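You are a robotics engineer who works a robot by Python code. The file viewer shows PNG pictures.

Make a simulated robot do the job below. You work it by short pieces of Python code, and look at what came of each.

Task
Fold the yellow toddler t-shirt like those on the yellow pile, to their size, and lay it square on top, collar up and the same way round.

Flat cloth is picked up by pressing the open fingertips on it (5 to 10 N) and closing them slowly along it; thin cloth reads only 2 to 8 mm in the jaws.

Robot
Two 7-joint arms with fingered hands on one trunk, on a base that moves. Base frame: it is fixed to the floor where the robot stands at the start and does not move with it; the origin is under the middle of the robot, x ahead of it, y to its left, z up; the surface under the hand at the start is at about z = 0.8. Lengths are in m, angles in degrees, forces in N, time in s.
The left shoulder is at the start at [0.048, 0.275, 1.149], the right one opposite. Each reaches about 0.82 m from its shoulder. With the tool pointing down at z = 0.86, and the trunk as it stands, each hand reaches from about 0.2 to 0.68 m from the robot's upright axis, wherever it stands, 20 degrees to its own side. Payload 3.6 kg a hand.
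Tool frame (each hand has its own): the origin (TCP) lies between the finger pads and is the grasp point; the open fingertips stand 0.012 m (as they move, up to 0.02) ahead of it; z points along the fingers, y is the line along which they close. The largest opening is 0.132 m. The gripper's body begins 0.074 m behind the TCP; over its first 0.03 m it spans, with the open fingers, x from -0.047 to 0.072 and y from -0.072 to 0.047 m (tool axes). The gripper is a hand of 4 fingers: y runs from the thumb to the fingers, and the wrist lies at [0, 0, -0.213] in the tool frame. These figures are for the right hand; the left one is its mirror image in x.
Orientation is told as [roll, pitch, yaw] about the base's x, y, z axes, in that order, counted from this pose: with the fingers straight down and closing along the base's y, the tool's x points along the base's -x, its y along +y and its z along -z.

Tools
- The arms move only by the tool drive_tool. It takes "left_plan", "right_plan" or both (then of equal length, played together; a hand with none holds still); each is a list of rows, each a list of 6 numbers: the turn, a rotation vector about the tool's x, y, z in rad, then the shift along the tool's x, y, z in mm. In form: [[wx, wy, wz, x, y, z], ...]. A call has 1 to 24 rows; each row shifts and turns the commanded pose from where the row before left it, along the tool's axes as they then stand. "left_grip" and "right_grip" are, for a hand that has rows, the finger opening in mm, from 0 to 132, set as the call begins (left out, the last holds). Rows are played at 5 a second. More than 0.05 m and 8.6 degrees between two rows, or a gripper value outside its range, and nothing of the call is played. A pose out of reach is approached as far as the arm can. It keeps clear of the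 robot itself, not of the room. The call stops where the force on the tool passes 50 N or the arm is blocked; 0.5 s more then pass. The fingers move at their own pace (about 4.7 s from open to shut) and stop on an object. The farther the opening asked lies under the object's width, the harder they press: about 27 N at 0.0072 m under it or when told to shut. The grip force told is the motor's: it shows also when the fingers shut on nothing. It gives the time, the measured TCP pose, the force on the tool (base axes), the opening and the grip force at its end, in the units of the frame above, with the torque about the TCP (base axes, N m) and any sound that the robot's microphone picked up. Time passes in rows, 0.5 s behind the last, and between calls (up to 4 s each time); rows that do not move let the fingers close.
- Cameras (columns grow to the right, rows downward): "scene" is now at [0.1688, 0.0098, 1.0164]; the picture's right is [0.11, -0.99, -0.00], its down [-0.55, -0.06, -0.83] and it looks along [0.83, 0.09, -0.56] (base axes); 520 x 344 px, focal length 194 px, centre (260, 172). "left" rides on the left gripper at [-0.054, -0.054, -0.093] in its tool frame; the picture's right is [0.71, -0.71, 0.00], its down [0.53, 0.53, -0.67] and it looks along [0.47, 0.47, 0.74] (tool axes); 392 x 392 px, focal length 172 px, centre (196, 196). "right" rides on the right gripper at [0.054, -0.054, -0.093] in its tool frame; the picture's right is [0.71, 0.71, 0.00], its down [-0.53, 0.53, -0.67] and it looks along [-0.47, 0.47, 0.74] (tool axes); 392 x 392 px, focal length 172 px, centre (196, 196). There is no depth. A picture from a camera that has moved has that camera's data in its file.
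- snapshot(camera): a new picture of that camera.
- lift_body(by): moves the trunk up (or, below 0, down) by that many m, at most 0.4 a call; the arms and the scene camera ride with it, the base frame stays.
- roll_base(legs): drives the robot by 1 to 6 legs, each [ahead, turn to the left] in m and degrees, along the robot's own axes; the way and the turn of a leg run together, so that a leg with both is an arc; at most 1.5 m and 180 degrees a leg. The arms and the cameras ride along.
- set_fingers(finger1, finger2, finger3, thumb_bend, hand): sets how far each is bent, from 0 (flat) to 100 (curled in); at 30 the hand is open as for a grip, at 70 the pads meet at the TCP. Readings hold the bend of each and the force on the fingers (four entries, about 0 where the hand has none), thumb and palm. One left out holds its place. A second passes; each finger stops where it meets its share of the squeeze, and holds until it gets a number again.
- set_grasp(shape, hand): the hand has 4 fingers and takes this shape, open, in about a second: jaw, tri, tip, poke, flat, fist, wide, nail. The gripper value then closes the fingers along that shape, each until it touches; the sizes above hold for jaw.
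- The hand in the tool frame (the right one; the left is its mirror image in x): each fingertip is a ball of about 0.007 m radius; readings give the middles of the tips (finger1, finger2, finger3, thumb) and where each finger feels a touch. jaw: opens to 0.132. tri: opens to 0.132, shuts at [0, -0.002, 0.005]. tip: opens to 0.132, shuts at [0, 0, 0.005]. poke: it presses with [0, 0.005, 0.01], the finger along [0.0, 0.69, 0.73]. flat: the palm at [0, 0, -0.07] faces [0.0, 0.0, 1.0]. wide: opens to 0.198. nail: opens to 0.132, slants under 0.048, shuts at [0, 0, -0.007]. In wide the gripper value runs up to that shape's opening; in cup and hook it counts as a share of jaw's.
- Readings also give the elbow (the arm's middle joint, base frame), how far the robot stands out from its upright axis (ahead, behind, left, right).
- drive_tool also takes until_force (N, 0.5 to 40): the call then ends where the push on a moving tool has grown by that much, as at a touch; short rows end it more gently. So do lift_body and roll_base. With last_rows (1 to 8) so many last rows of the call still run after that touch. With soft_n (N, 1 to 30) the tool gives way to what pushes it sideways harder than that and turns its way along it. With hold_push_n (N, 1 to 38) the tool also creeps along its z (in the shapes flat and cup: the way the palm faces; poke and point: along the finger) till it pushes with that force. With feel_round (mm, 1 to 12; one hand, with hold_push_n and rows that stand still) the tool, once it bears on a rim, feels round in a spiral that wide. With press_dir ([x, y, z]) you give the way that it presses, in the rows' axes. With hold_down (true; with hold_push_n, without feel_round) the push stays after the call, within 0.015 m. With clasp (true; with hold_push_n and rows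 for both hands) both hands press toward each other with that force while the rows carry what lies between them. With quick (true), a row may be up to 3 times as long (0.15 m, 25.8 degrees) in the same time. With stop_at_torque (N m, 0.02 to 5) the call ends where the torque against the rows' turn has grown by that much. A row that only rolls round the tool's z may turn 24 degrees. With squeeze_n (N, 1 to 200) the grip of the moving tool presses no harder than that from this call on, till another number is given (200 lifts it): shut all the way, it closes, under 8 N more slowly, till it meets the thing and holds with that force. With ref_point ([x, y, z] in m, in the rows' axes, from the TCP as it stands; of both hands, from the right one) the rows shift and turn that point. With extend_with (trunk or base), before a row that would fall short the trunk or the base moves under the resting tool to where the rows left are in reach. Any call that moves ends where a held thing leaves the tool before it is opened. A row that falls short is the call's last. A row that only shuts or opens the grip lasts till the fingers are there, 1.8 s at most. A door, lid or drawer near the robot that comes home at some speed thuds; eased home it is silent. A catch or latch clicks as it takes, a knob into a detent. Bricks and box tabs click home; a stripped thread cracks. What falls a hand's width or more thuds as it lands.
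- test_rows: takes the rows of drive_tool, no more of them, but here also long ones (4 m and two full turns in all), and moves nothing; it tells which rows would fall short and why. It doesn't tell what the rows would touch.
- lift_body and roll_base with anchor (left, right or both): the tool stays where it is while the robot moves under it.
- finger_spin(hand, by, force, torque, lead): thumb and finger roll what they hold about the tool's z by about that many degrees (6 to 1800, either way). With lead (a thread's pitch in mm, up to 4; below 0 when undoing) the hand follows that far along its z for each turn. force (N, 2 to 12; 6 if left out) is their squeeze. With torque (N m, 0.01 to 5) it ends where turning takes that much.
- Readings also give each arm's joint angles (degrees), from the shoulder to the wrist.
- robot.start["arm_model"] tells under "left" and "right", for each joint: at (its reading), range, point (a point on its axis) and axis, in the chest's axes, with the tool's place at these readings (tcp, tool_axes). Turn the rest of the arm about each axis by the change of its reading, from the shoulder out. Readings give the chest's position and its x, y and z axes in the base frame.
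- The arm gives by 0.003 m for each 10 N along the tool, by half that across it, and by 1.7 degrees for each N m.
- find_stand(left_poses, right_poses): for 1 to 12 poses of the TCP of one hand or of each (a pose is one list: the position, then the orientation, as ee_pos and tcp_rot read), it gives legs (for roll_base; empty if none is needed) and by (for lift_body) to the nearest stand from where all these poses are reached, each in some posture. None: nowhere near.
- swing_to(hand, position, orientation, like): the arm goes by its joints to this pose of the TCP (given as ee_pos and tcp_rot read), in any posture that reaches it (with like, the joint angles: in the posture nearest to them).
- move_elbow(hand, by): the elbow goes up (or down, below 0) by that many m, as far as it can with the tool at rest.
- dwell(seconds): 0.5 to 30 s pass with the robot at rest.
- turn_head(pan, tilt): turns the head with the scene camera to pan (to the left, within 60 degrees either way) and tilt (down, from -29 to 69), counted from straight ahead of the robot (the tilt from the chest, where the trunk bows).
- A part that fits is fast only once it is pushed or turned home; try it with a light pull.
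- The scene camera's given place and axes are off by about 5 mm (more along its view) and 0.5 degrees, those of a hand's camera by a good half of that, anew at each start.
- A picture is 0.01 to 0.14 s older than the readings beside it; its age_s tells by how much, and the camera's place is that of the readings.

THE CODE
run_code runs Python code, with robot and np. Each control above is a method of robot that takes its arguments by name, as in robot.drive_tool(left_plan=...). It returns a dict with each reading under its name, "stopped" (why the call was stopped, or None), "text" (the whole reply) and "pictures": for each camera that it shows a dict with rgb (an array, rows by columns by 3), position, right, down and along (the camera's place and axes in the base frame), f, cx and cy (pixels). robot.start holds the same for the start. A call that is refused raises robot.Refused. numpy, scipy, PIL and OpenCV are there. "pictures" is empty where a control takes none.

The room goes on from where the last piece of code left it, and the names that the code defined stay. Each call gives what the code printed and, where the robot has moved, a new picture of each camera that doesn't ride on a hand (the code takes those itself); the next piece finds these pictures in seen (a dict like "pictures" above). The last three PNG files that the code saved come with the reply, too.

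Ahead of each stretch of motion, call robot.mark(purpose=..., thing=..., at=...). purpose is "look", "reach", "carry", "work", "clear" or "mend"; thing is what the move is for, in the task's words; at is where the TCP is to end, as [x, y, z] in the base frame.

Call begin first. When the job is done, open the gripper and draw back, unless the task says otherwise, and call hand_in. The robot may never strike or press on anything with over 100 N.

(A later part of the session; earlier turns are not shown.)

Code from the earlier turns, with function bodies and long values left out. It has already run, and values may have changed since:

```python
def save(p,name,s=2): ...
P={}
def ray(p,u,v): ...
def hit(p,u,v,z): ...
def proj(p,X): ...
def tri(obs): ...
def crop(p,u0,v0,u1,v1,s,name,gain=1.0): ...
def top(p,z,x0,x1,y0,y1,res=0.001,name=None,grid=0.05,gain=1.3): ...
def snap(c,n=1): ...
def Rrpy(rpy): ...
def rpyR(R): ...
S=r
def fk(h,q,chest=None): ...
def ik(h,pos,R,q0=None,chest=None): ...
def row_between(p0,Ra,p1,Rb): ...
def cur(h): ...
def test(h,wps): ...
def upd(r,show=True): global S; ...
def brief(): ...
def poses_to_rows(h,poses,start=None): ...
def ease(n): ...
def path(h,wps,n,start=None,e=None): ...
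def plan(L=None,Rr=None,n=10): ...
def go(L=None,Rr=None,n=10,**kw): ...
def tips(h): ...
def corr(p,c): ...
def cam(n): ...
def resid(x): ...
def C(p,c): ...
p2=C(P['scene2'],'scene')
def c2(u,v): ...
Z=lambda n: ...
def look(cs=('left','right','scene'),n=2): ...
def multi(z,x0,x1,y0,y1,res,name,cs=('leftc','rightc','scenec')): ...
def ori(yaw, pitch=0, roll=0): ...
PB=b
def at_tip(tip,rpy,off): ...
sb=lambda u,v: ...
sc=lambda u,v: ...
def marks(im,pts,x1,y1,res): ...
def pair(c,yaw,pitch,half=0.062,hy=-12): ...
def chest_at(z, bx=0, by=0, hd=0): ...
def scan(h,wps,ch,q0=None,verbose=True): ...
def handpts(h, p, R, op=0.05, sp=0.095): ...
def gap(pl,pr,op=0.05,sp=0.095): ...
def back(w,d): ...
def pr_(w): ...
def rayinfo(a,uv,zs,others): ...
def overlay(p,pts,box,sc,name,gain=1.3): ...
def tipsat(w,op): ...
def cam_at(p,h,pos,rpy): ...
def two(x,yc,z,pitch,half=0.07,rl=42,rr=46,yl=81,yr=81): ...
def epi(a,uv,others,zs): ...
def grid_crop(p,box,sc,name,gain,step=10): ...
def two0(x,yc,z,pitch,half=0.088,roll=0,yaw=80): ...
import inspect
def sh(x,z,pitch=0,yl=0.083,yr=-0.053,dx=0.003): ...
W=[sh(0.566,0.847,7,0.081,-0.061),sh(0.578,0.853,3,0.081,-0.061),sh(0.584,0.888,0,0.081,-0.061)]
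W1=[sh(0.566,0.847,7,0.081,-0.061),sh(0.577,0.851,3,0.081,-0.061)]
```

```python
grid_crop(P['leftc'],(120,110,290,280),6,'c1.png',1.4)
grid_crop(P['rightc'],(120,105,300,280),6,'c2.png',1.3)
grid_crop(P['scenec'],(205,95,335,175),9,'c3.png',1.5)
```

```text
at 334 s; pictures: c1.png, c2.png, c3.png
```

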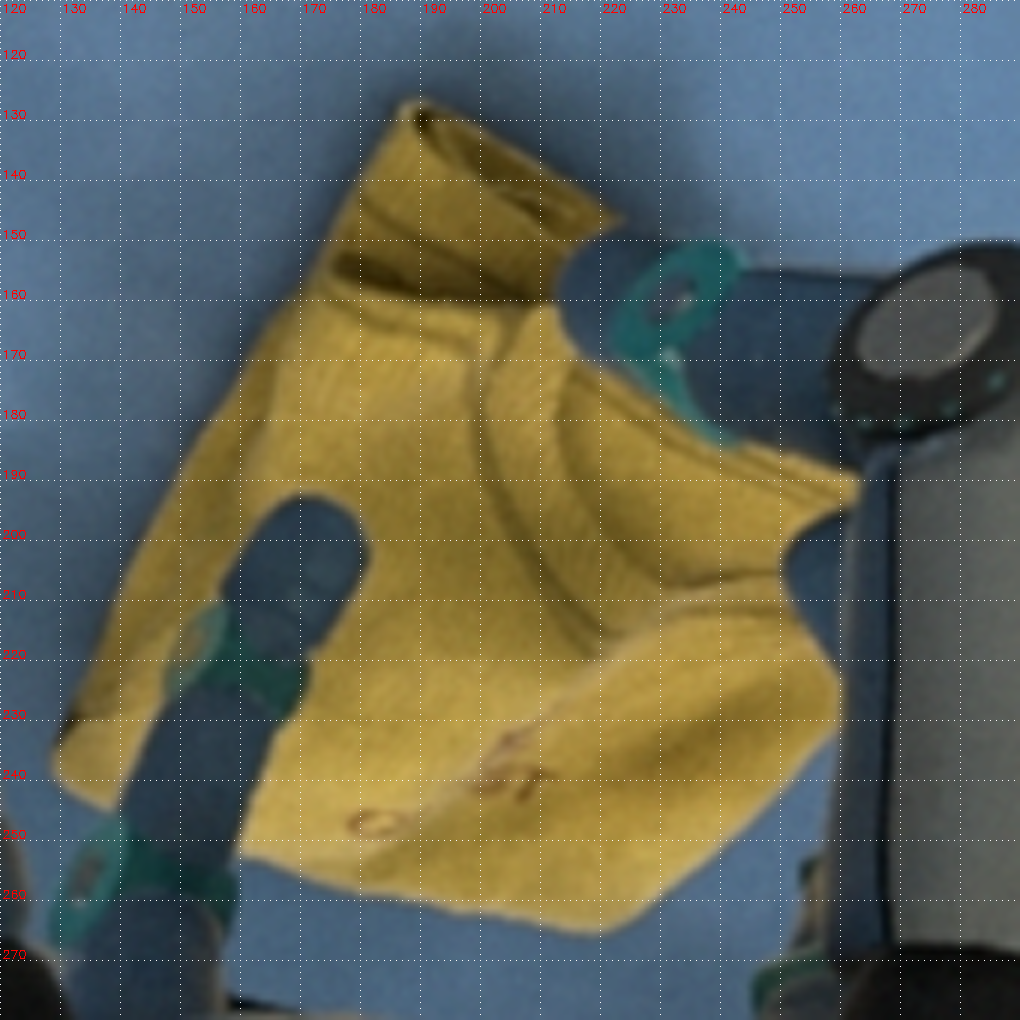

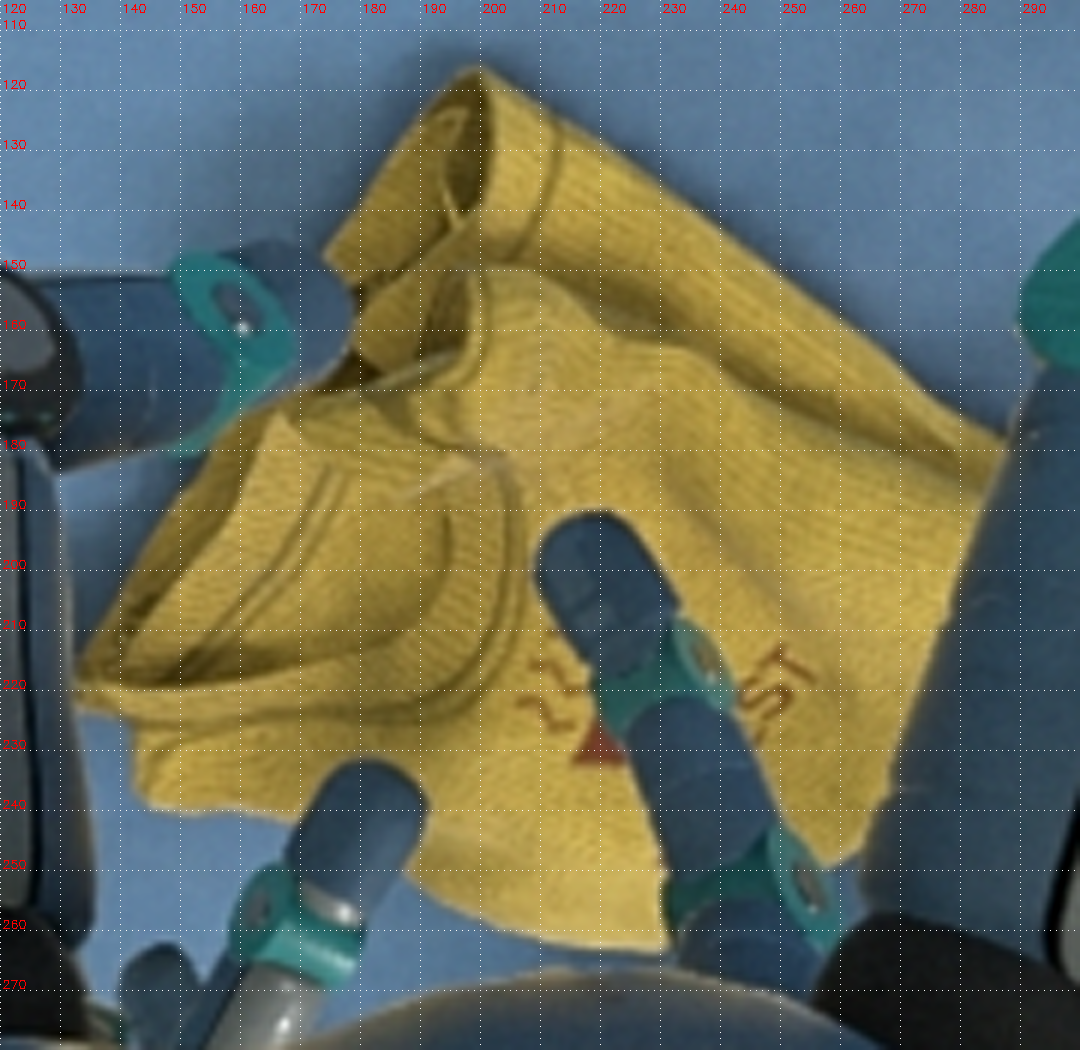

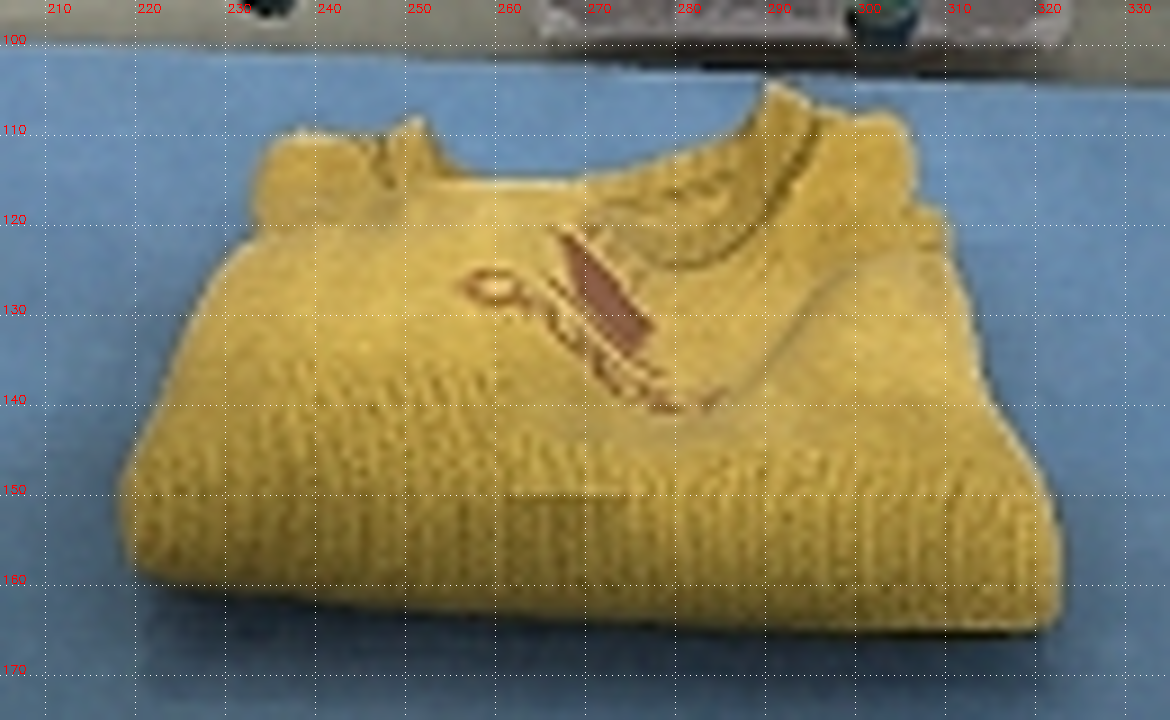

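```python
L_,R_,C_=P['leftc'],P['rightc'],P['scenec']
def T(n,obs):
    X,e=tri(obs);print(n,np.round(X,3),e)
T('Lcollar',[(L_,210,161),(R_,132.5,219.5),(C_,251.5,108)])
T('Lshoulder',[(L_,174,157),(R_,144,239),(C_,235,110)])
T('Rcollar',[(R_,166,174),(C_,290.5,104)])
T('Rshoulder',[(R_,198,163),(C_,304,108)])
T('G',[(L_,182,247),(C_,260,127)])
T('T',[(L_,210,240),(R_,252,216),(C_,284,139)])
T('Lfoldcorner',[(L_,129,238),(C_,218.5,151)])
T('Rfoldcorner',[(L_,219,265),(C_,322.5,156)])
print('hemL',hit(L_,188,126.5,0.816),'hemR',hit(R_,199,116.5,0.816))
print('hem mid',hit(L_,224,146,0.813),hit(R_,174,148,0.813),hit(R_,157,181,0.813),hit(R_,133,216,0.815))
print('flapR',hit(R_,200,141,0.83),hit(R_,180,163,0.828))
```

```text
Lcollar [0.595 0.062 0.842] [array([ 9. , -3.7]), array([3.2, 3.9]), array([-1.6,  0.9])]
Lshoulder [0.575 0.094 0.843] [array([2.6, 1.9]), array([-1.9,  1.8]), array([-0.3,  1.5])]
Rcollar [ 0.595 -0.033  0.853] [array([-2. ,  2.5]), array([1. , 0.8])]
Rshoulder [ 0.576 -0.06   0.853] [array([-1.,  1.]), array([0.5, 0.3])]
G [0.469 0.031 0.856] [array([1.5, 0.7]), array([-1.1,  0.4])]
T [ 0.468 -0.015  0.832] [array([1.3, 1.9]), array([-2.8,  1.2]), array([0.5, 1.9])]
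Lfoldcorner [0.422 0.095 0.835] [array([0.3, 0. ]), array([-0.3, -0. ])]
Rfoldcorner [ 0.415 -0.07   0.834] [array([1.6, 1.5]), array([-1.9,  1.4])]
hemL [0.59592304 0.09437206 0.816     ] hemR [ 0.58888604 -0.08458565  0.816     ]
hem mid [0.59610971 0.05254618 0.813     ] [ 0.59450342 -0.04308591  0.813     ] [0.59320592 0.00702059 0.813     ] [0.59908137 0.08318395 0.815     ]
flapR [ 0.57911368 -0.07021646  0.83      ] [ 0.58382709 -0.03868431  0.828     ]
at 334 s; pictures: none, as the robot has not moved
```

```python
print(S['stands out'],S['robot x, y, heading'],S['trunk travel left (down, up)'])
print(S['text'][-1500:])
print(list(P.keys()))
for n,pp in (('a.png',p2),('b.png',PB)):
    print(np.round(pp['position'],3),np.round(pp['along'],2))
    q=dict(pp);q['rgb']=np.clip(q['rgb']*1.6,0,255).astype(np.uint8);save(q,n,3)
```

```text
[0.68, 0.25, 0.34, 0.34] [0.0007, 0.0013, 0.0] [-0.392, 0.284]
clock: 334.1
left_ee_pos: [0.5868, 0.0816, 0.8878]
left_tcp_rot: [-0.3, 0.1, 75.1]
left_force: [-0.2, -0.3, -0.5]
left_moment: [0.05, -0.03, -0.01]
left_opening: 0.0352
left_grasp_force: 0.0
left_shape: tip
left_bend: [9.0, 59.0, 7.0, 59.0]
left_finger forces: [0.0, 0.1, 0.0, 0.0, 0.0, 0.1]
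left_fingertips: [[-0.0923, 0.0002, -0.0054], [0.0003, 0.0249, 0.0051], [0.0933, 0.0002, -0.0069], [-0.0003, -0.0254, 0.006]]
left_joint angles: [103.5, 19.8, -110.9, 49.1, -55.0, 70.6, 25.7]
left_elbow: [0.3581, 0.2451, 1.181]
right_ee_pos: [0.581, -0.0612, 0.8877]
right_tcp_rot: [-0.1, -0.1, 75.2]
right_force: [-0.1, -0.1, -0.1]
right_moment: [0.01, -0.01, -0.02]
right_opening: 0.0368
right_grasp_force: 0.0
right_shape: tip
right_bend: [9.0, 59.0, 6.0, 58.0]
right_finger forces: [0.0, 0.0, 0.0, 0.0, 0.0, 0.1]
right_fingertips: [[0.0918, 0.0003, -0.0062], [-0.0001, 0.0246, 0.0051], [-0.0958, -0.0001, -0.01], [0.0001, -0.0248, 0.0056]]
right_joint angles: [88.7, 17.5, -72.1, 47.5, 86.9, -88.0, -118.3]
right_elbow: [0.361, -0.2511, 1.1139]
left joints allow a turn about the tool's z of: [200.0, -160.0]
right joints allow a turn about the tool's z of: [290.0, -50.0]
trunk travel left (down, up): [-0.392, 0.284]
robot x, y, heading: [0.0007, 0.0013, 0.0]
stands out: [0.68, 0.25, 0.34, 0.34]
chest position: [0.0102, -0.0001, 1.1142]
chest axes: [[0.9991, 0.0, -0.0428], [0.0, 1.0, 0.0001], [0.0428, -0.0001, 0.9991]]
head pan, tilt: [4.0, 37.9]
['scene', 'left', 'right', 'scene2', 'left3', 'right3', 'scene3', 'leftc', 'rightc', 'scenec']
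[ 0.138 -0.053  1.019] [ 0.6  -0.54 -0.59]
[ 0.366 -0.186  1.095] [ 0.48 -0.47 -0.74]
at 334 s; pictures: a.png, b.png
```

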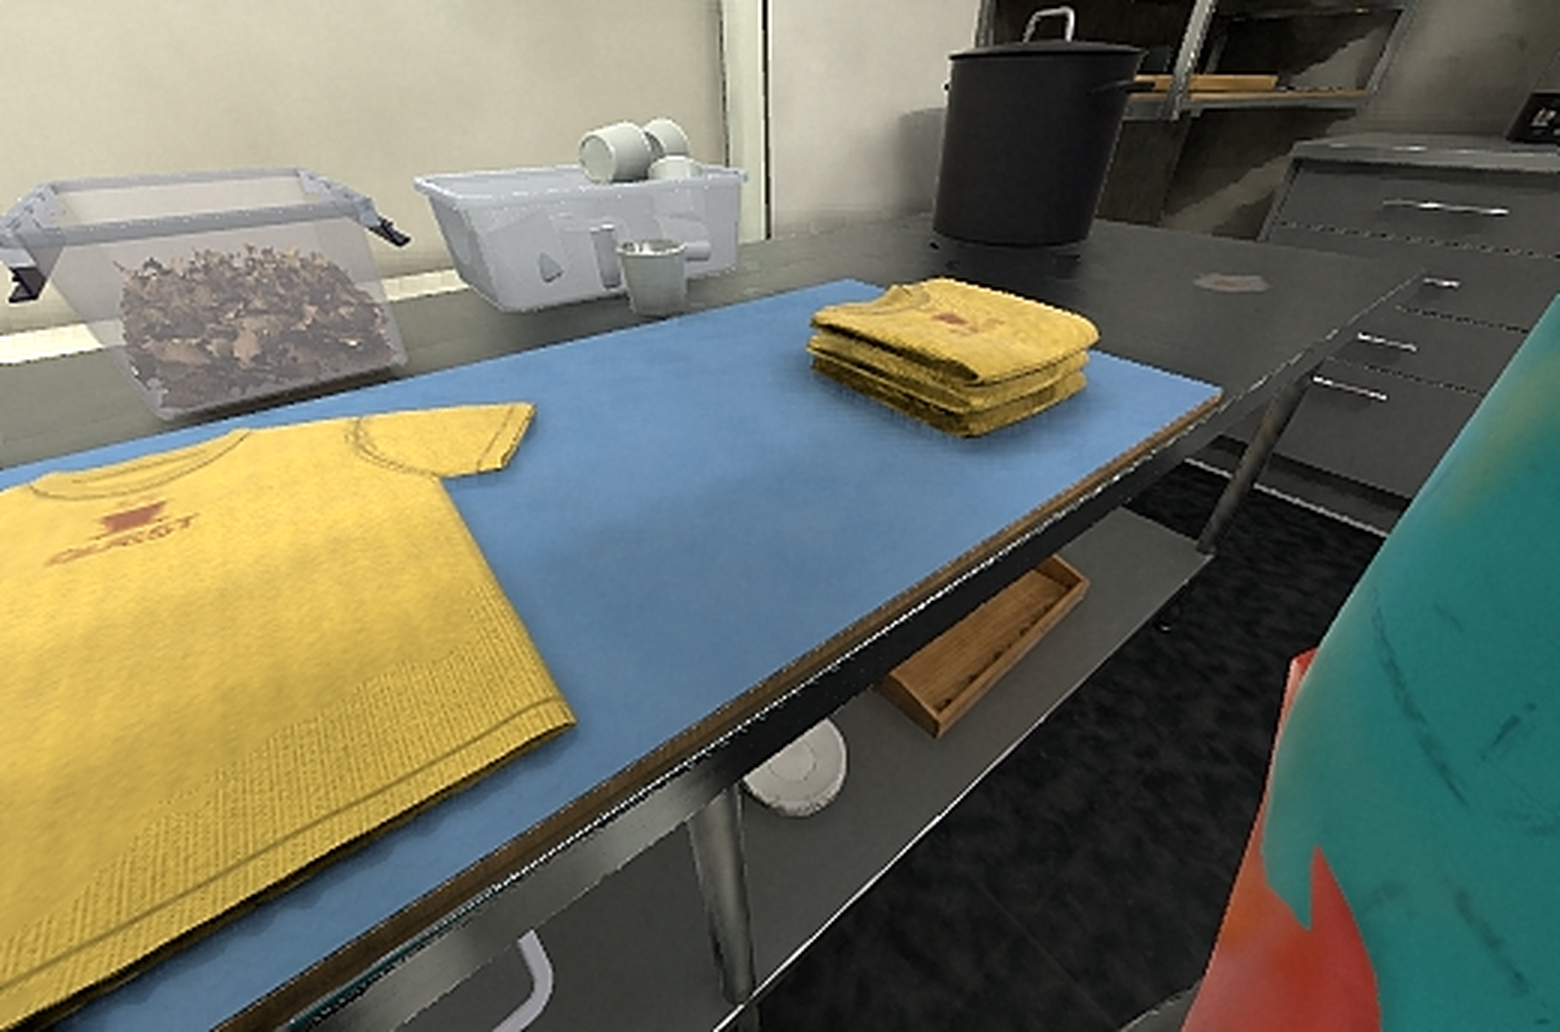

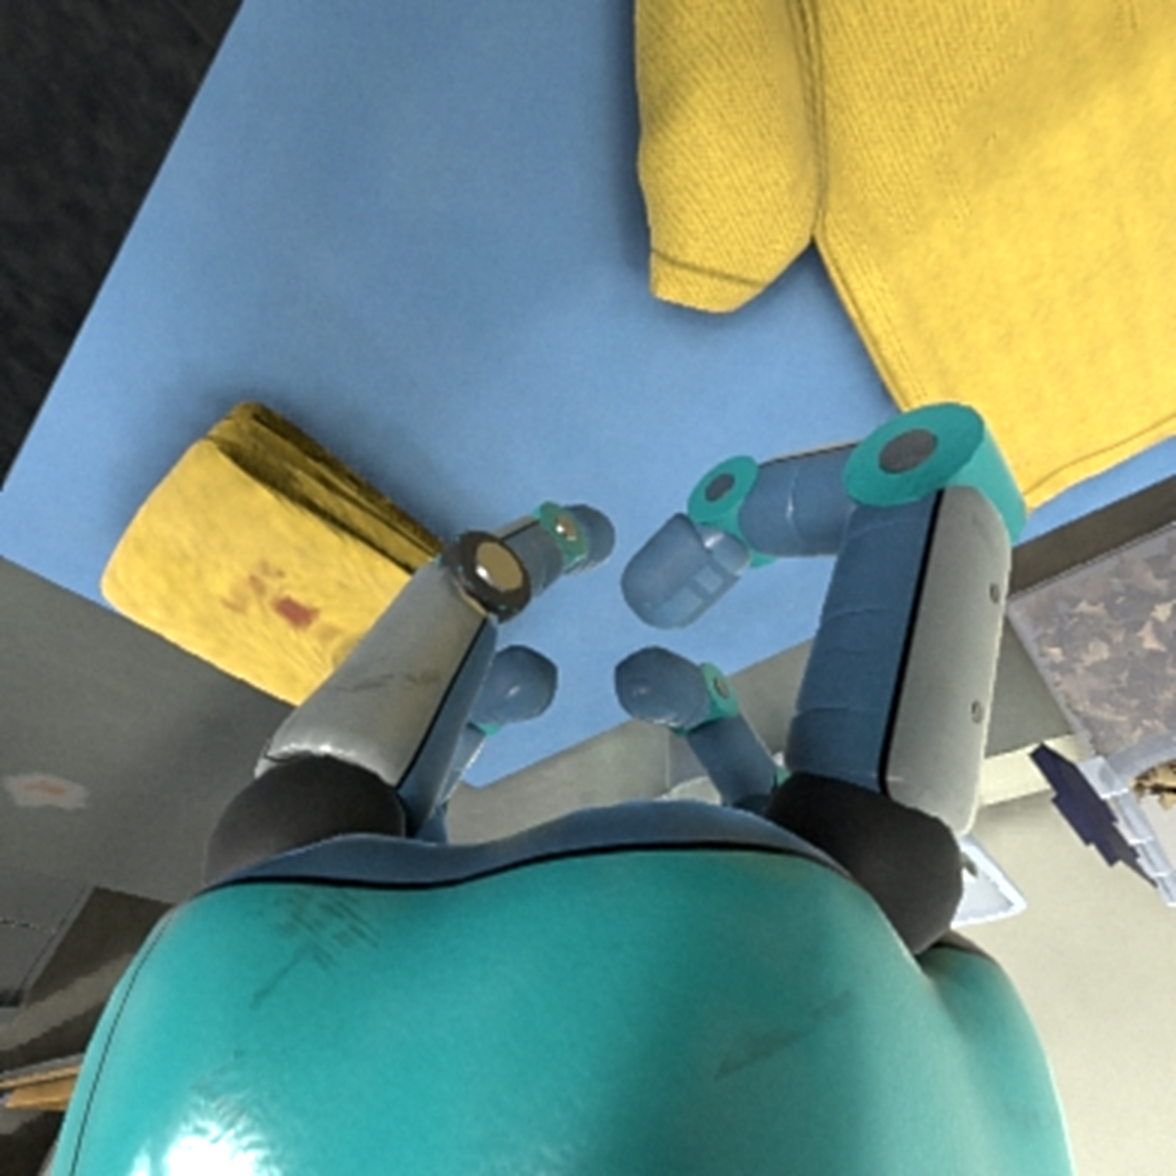

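```python
fL=[0.582,0.077]; fR=[0.578,-0.053]
o=ori(73,4)
print(gap(pr_(fL+[0.826]+o),pr_(fR+[0.826]+o),0.04))
for h,f in (('left',fL),('right',fR)):
    t=tipsat(f+[0.825]+o,0.04); print([np.round(a[0],3) for a in t])
    overlay(P[h+'c'],[(np.r_[t[0][0][:2],0.843],(255,0,0)),(np.r_[t[0][0][:2],0.82],(255,128,0)),(np.r_[t[1][0][:2],0.811],(0,0,255))],(120,90,290,250),5,h+'_o.png')
WL=[fL+[0.85]+o,fL+[0.824]+o,[0.57,0.077,0.88]+ori(73,8),[0.52,0.077,0.96]+ori(73,6),[0.44,0.077,1.03]+ori(73,0),[0.42,0.077,1.08]+ori(73,0)]
WR=[[w[0]-0.004,-0.053]+w[2:] for w in WL]
for h,w in (('left',WL),('right',WR)):
    print(test(h,w)[:200]); scan(h,w,chest_at(1.115))
```

```text
0.012661675541153184
[array([0.556, 0.085, 0.822]), array([0.607, 0.069, 0.818]), array([0.582, 0.077, 0.825])]
[array([ 0.552, -0.045,  0.822]), array([ 0.603, -0.061,  0.818]), array([ 0.578, -0.053,  0.825])]
every row is in reach
left fingertips at the last pose, as now bent (base frame): [[0.446, 0.164, 1.086], [0.395, 0.084, 1.075], [0.392, -0.013, 1.087], [0.443, 0.069, 1.074]]
   [0.582 0.077 0.85 ] e 0.0 [  97.   13. -110.   37.  -54.   75.   18.] elbow [0.36 0.22 1.14]
   [0.582 0.077 0.824] e 0.0 [  94.   11. -111.   33.  -54.   74.   17.] elbow [0.36 0.21 1.12]
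   [0.57  0.077 0.88 ] e 0.0 [ 100.   14. -109.   37.  -52.   81.   18.] elbow [0.36 0.22 1.15]
   [0.52  0.077 0.96 ] e 0.0 [ 112.   29. -108.   67.  -51.   76.   32.] elbow [0.34 0.28 1.24]
   [0.44  0.077 1.03 ] e 0.0 [ 126.   40. -107.   94.  -52.   70.   47.] elbow [0.3  0.32 1.32]
   [0.42  0.077 1.08 ] e 0.0 [ 130.   43. -104.   95.  -49.   75.   48.] elbow [0.28 0.32 1.35]
every row is in reach
right fingertips at the last pose, as now bent (base frame): [[0.388, -0.14, 1.086], [0.392, -0.045, 1.075], [0.444, 0.04, 1.09], [0.439, -0.059, 1.075]]
   [ 0.578 -0.053  0.85 ] e 0.0 [  87.    9.  -73.   32.   88.  -87. -124.] elbow [ 0.35 -0.21  1.09]
   [ 0.578 -0.053  0.824] e 0.0 [  85.    7.  -73.   28.   87.  -85. -126.] elbow [ 0.35 -0.2   1.08]
   [ 0.566 -0.053  0.88 ] e 0.0 [  89.   10.  -71.   32.   90.  -93. -124.] elbow [ 0.35 -0.21  1.11]
   [ 0.516 -0.053  0.96 ] e 0.0 [  92.   24.  -67.   64.   94.  -99. -104.] elbow [ 0.36 -0.28  1.14]
   [ 0.436 -0.053  1.03 ] e 0.0 [  95.   34.  -63.   92.   98. -101.  -84.] elbow [ 0.35 -0.32  1.18]
   [ 0.416 -0.053  1.08 ] e 0.0 [ 100.   35.  -59.   93.  103. -105.  -81.] elbow [ 0.35 -0.32  1.21]
at 334 s; pictures: scene, left_o.png, right_o.png
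```

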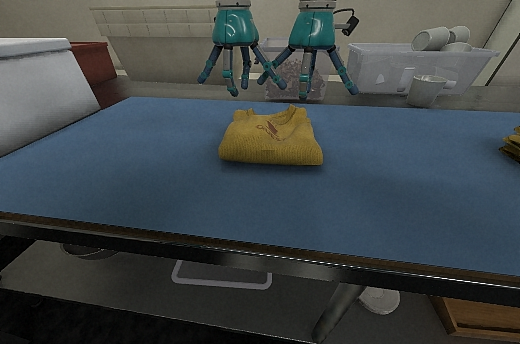

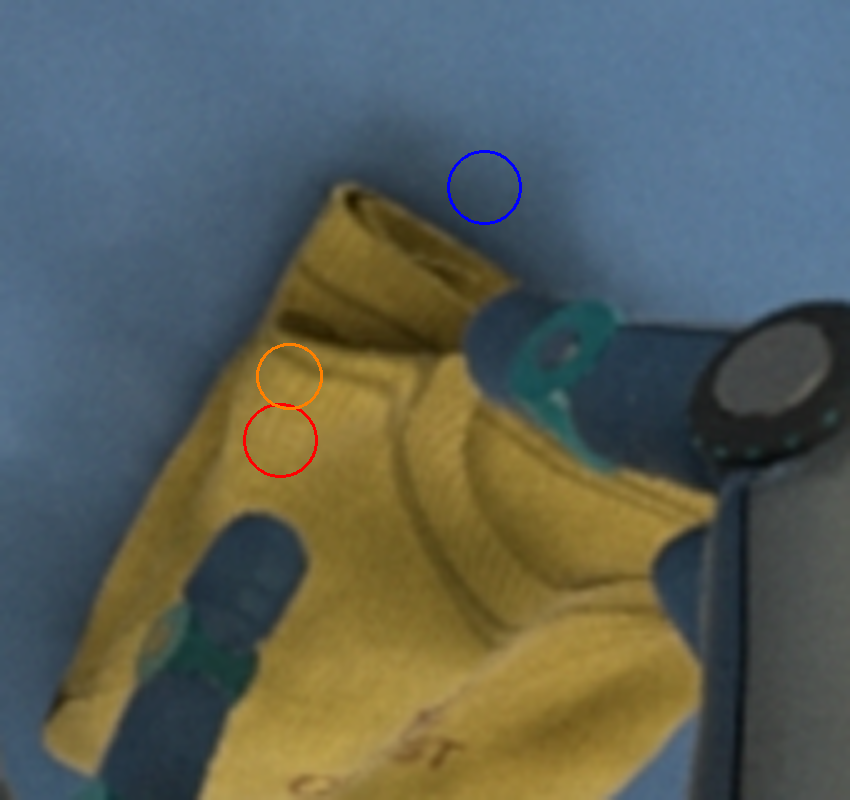

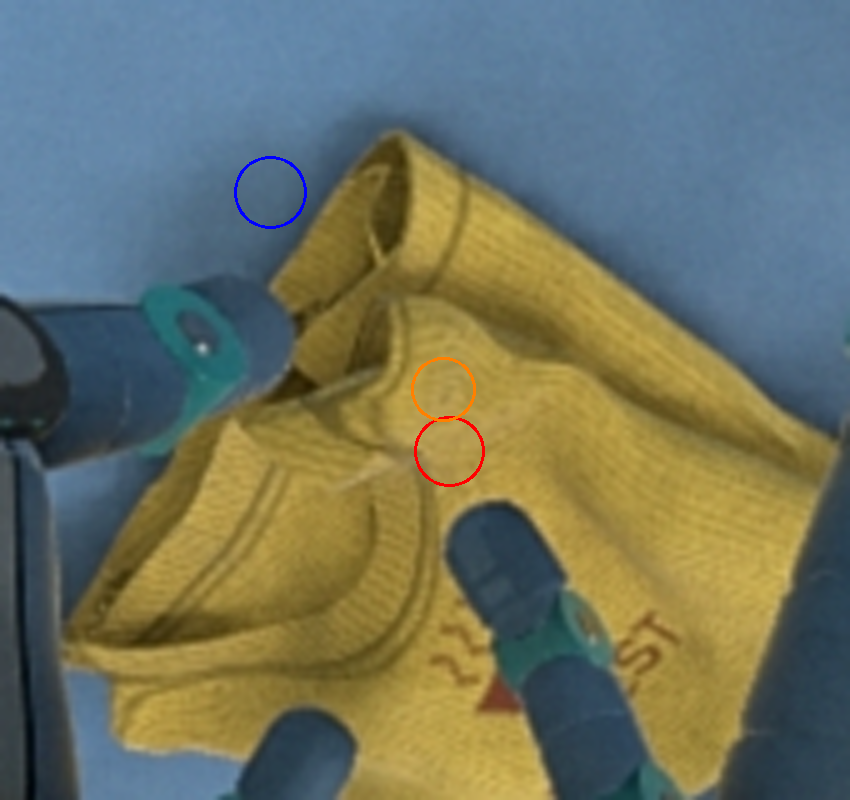

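```python
fL=[0.582,0.075]; fR=[0.579,-0.055]
print(gap(pr_(fL+[0.826]+o),pr_(fR+[0.826]+o),0.04))
robot.mark(purpose='reach',thing='far corners of the folded yellow t-shirt',at=fL+[0.825])
go([fL+[0.862]+o,fL+[0.829]+o],[fR+[0.862]+o,fR+[0.829]+o],n=10,left_grip=41,right_grip=41)
upd(robot.drive_tool(left_plan=Z(5),right_plan=Z(5),hold_push_n=4))
print(tips('left'),tips('right'))
look()
```

```text
0.012471436610530297
t 336.9 stopped None
  left [0.5815, 0.0743, 0.8288] [3.8, 1.3, 73.1] F [-0.4, -0.3, 0.4] open 0.0392 gf 0.2 ff [0.0, 0.0, 0.1, 0.1, 0.0, 0.0] q [95.6, 12.1, -110.3, 35.9, -54.7, 73.5, 18.4]
  right [0.5786, -0.0551, 0.83] [3.8, 1.3, 73.1] F [0.3, 0.2, 1.3] open 0.0416 gf 0.0 ff [0.0, 0.1, 0.0, 0.0, 0.0, 0.0] q [85.5, 8.7, -72.3, 31.7, 86.3, -86.2, -124.4]
t 338.3 stopped None
  left [0.5812, 0.0741, 0.825] [3.9, 1.3, 73.1] F [0.3, -0.1, 3.2] open 0.0404 gf 0.0 ff [0.1, 0.1, 0.0, 0.0, 0.0, 0.0] q [95.2, 11.7, -110.3, 35.2, -54.8, 73.4, 18.1]
  right [0.5784, -0.0546, 0.8292] [3.9, 1.3, 73.2] F [0.4, -0.3, 3.5] open 0.0408 gf 0.0 ff [0.0, 0.0, 0.0, 0.0, 0.0, 0.0] q [85.5, 8.2, -72.3, 30.9, 86.2, -86.1, -124.9]
[[ 0.60822103  0.16245964  0.82830567]
 [ 0.55570313  0.08197744  0.82170372]
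 [ 0.55438808 -0.01507642  0.83401258]
 [ 0.60723622  0.06610983  0.81722937]] [[ 0.55203157 -0.1423599   0.83748715]
 [ 0.55267074 -0.04731092  0.82662234]
 [ 0.60689413  0.03707872  0.83699403]
 [ 0.6040694  -0.06293489  0.82215931]]
at 338 s; pictures: scene, left.png, right.png, scene.png
```

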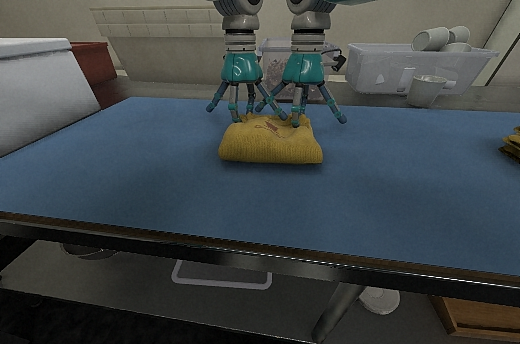

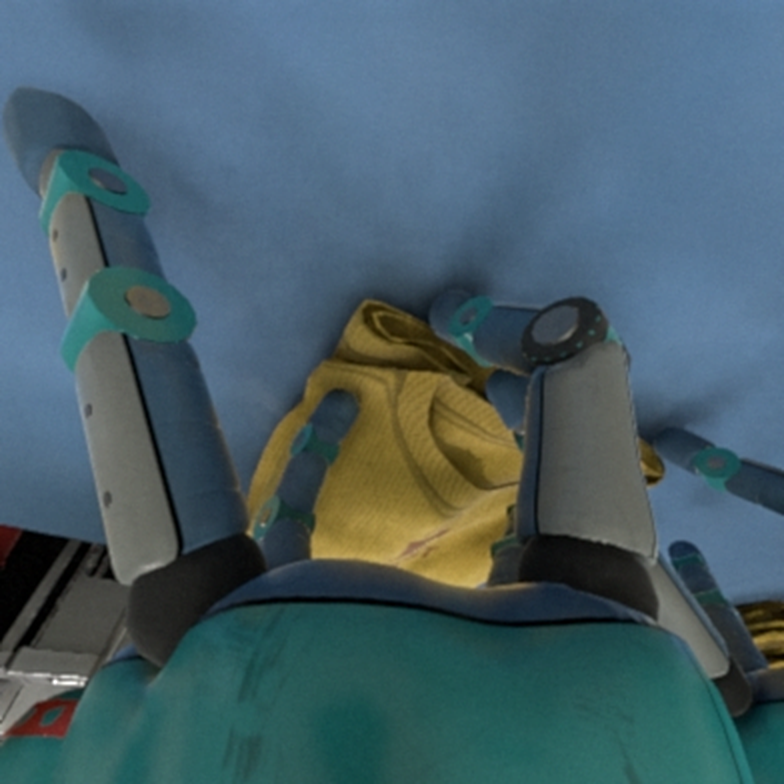

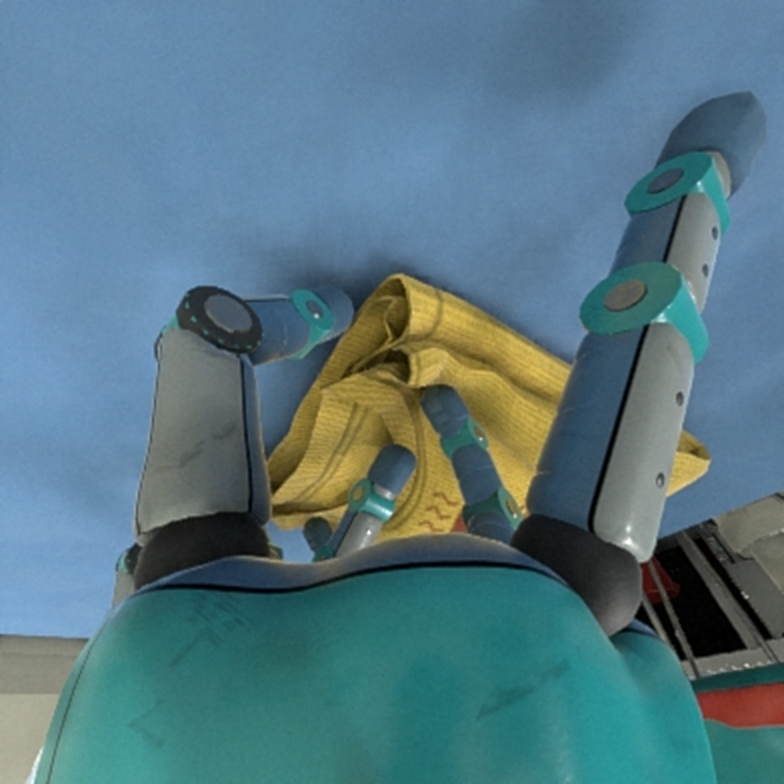

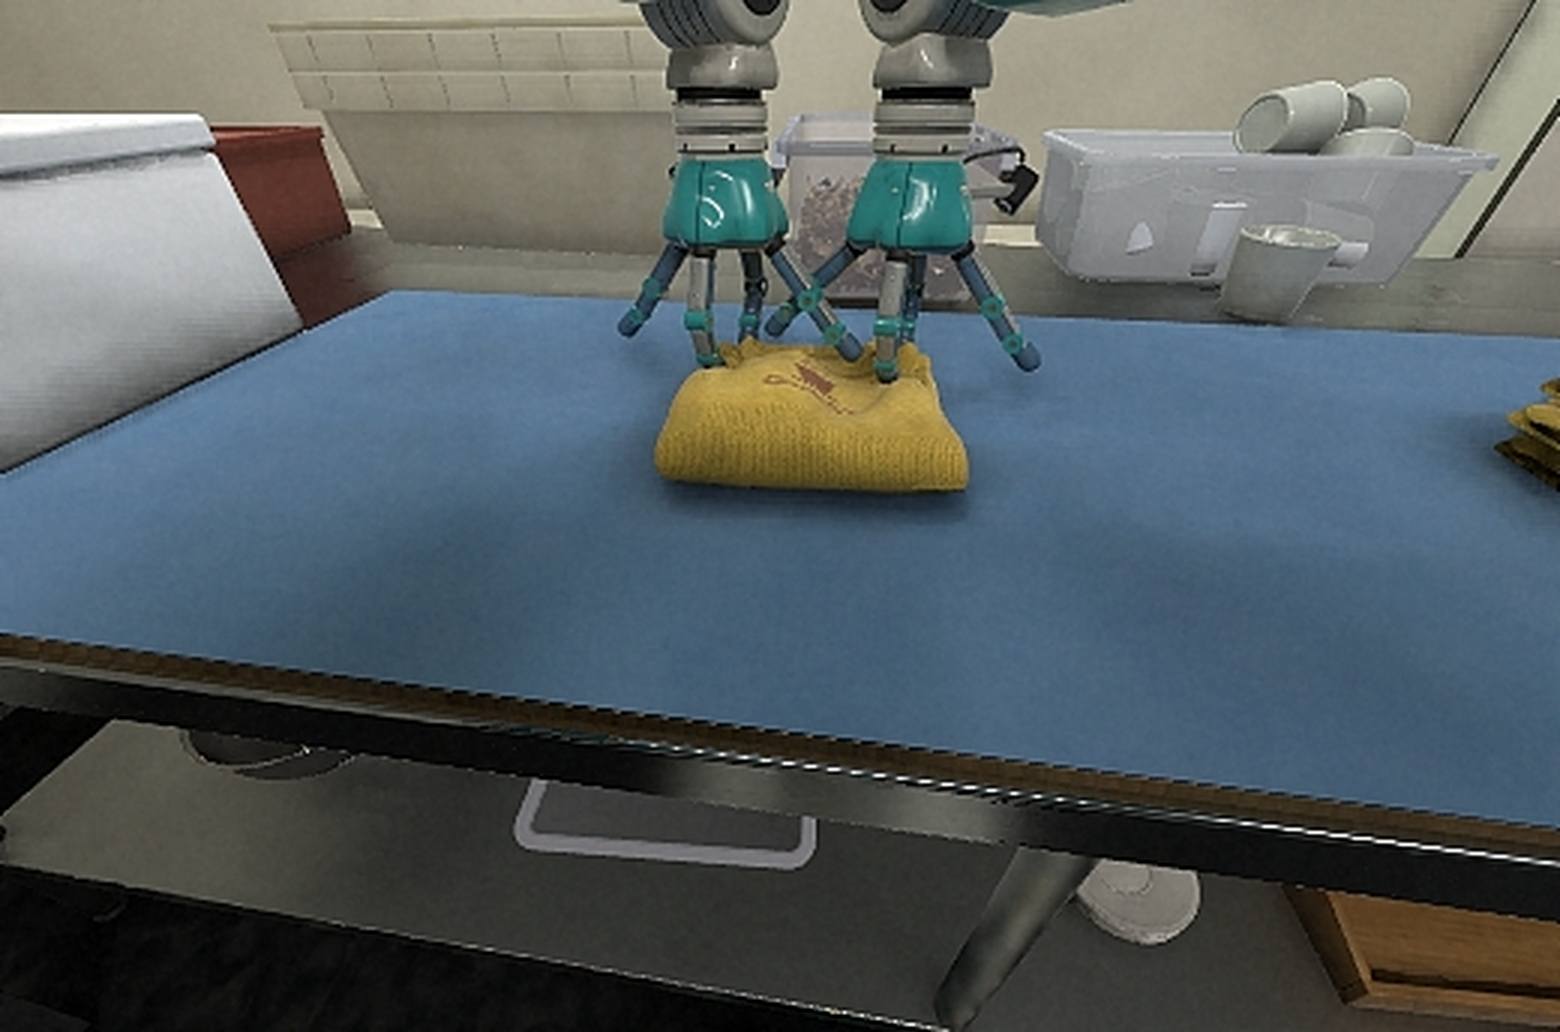

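```python
t=tips('right')[1]; off=np.array(S['right_fingertips'][1])
wR=at_tip(t-[0,0,0.0012],ori(73,8.5),off)
pL,RL=cur('left'); wL=list(pL-[0,0,0.0005])+list(rpyR(RL))
print(np.round(wR,4),[np.round(a[0],4) for a in tipsat(wR,0.04)])
print(robot.test_rows(**plan([wL],[wR],3))['text'][:300]); scan('right',[wR],chest_at(1.115))
print(gap(pr_(wL),pr_(wR),0.04))
```

```text
[ 5.78500e-01 -5.47000e-02  8.26000e-01  8.13370e+00  2.47680e+00
  7.31761e+01] [array([ 0.5522, -0.0468,  0.8249]), array([ 0.6033, -0.0626,  0.8172]), array([ 0.5785, -0.0547,  0.826 ])]
every row is in reach
left fingertips at the last pose, as now bent (base frame): [[0.608, 0.162, 0.827], [0.555, 0.082, 0.82], [0.554, -0.016, 0.832], [0.606, 0.066, 0.815]]
right fingertips at the last pose, as now bent (base frame): [[0.553, -0.143, 0.834], [0.553, -0.047, 0.823], [0.608, 0.037, 
   [ 0.579 -0.055  0.826] e 7.0 [  89.   -0.  -87.   11.  105.  -87. -136.] elbow [ 0.34 -0.16  1.08]
0.011127766555421486
at 338 s; pictures: scene
```

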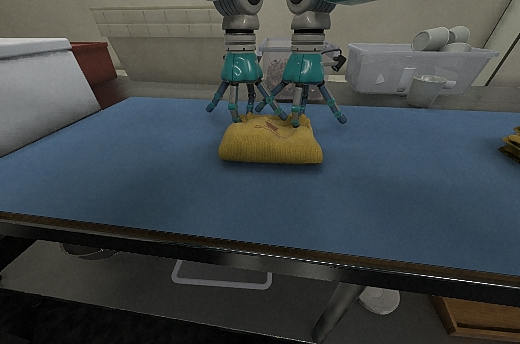

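```python
wR=at_tip(t-[0,0,0.001],ori(73,7),off)
go([wL],[wR],n=3)
upd(robot.drive_tool(left_plan=Z(4),right_plan=Z(4),hold_push_n=7))
print(tips('left'),tips('right'))
look(('left','right'))
```

```text
t 339.5 stopped None
  left [0.5811, 0.0742, 0.8251] [3.9, 1.3, 73.2] F [0.5, 0.0, 5.1] open 0.0384 gf 0.1 ff [0.0, 0.0, 0.1, 0.0, 0.1, 0.1] q [95.3, 11.7, -110.3, 35.3, -54.7, 73.5, 18.2]
  right [0.5775, -0.0552, 0.8276] [6.6, 2.0, 72.7] F [1.7, 0.1, 5.5] open 0.0412 gf 0.1 ff [0.0, 0.0, 0.0, 0.0, 0.9, 0.0] q [88.9, -2.6, -69.4, 6.3, 86.5, -87.8, -137.8]
t 340.4 stopped None
  left [0.5809, 0.0741, 0.8246] [3.9, 1.3, 73.2] F [0.7, 0.0, 5.8] open 0.0408 gf 0.1 ff [0.0, 0.0, 0.1, 0.0, 0.0, 0.0] q [95.2, 11.7, -110.3, 35.2, -54.8, 73.5, 18.1]
  right [0.578, -0.0554, 0.8277] [6.5, 2.0, 72.7] F [1.4, -0.2, 6.4] open 0.0404 gf 0.0 ff [0.0, 0.1, 0.0, 0.0, 2.2, 0.0] q [88.6, -1.9, -69.4, 7.9, 86.3, -87.9, -136.9]
[[ 0.60776677  0.16250667  0.82790567]
 [ 0.55538942  0.08193293  0.82130372]
 [ 0.55424376 -0.01512308  0.83361258]
 [ 0.60695012  0.06615529  0.81682937]] [[ 0.55116742 -0.14290733  0.83709411]
 [ 0.55188593 -0.04756821  0.82517836]
 [ 0.60774984  0.03597487  0.83427498]
 [ 0.60253977 -0.06269476  0.82003669]]
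at 340 s; pictures: scene, left.png, right.png
```

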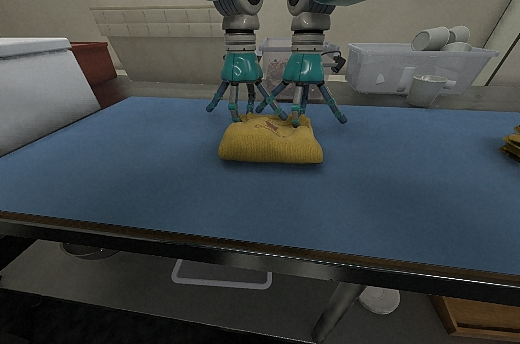

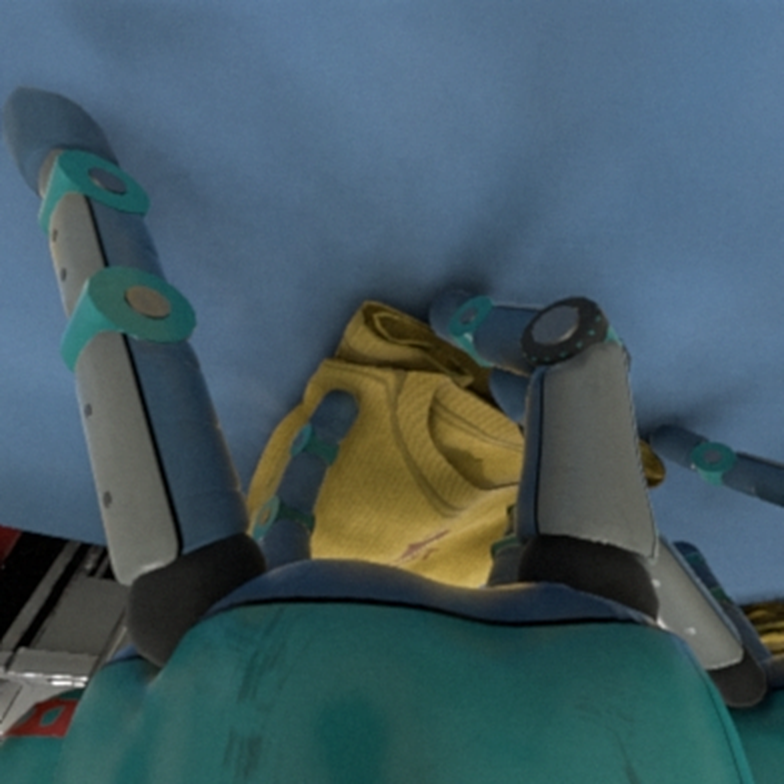

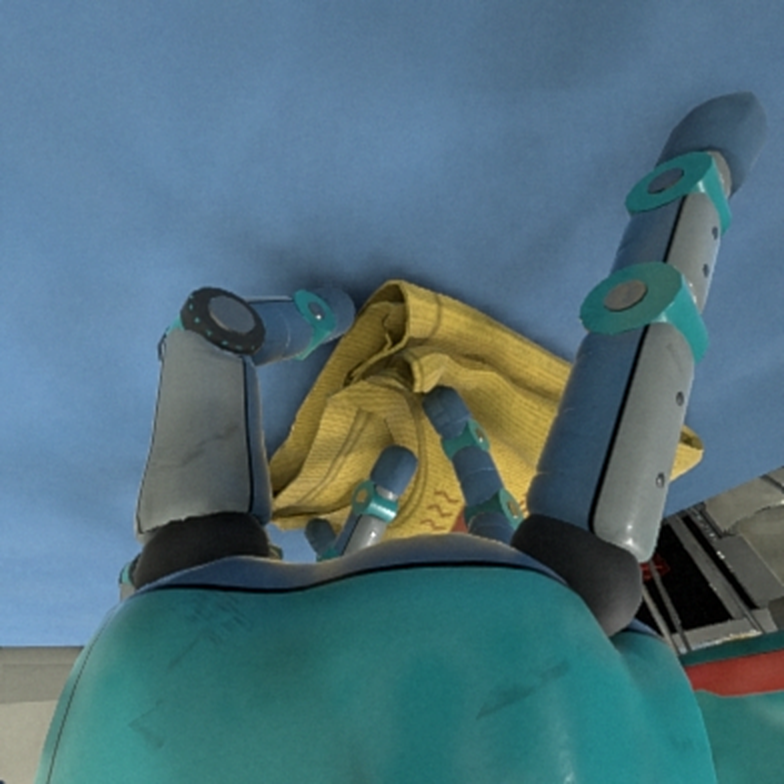

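```python
upd(robot.drive_tool(left_plan=Z(10),right_plan=Z(10),left_grip=0,right_grip=0,hold_push_n=6,squeeze_n=16))
print(tips('left'),tips('right'))
look()
```

```text
t 345.2 stopped None
  left [0.5808, 0.0743, 0.8229] [3.8, 1.3, 73.2] F [0.1, -0.1, 6.2] open 0.0104 gf 16.0 ff [0.0, 0.0, 0.0, 0.0, 0.0, 0.0] q [95.0, 11.7, -110.3, 35.2, -54.9, 73.3, 18.1]
  right [0.5757, -0.0546, 0.8262] [6.9, 2.0, 72.8] F [-1.5, 1.2, 6.3] open 0.0144 gf 16.3 ff [0.1, 0.1, 0.0, 0.1, 0.1, 0.0] q [88.2, -1.4, -69.4, 9.2, 86.4, -88.1, -136.3]
[[0.60555034 0.1517637  0.81806099]
 [0.56540203 0.07890059 0.8208611 ]
 [0.55925743 0.0015399  0.82018412]
 [0.57729299 0.07508673 0.82023693]] [[ 0.55119694 -0.13418427  0.82848782]
 [ 0.55586731 -0.04928796  0.82649448]
 [ 0.59788777  0.01756242  0.8190454 ]
 [ 0.57100912 -0.05341677  0.82457654]]
at 346 s; pictures: scene, left.png, right.png, scene.png
```

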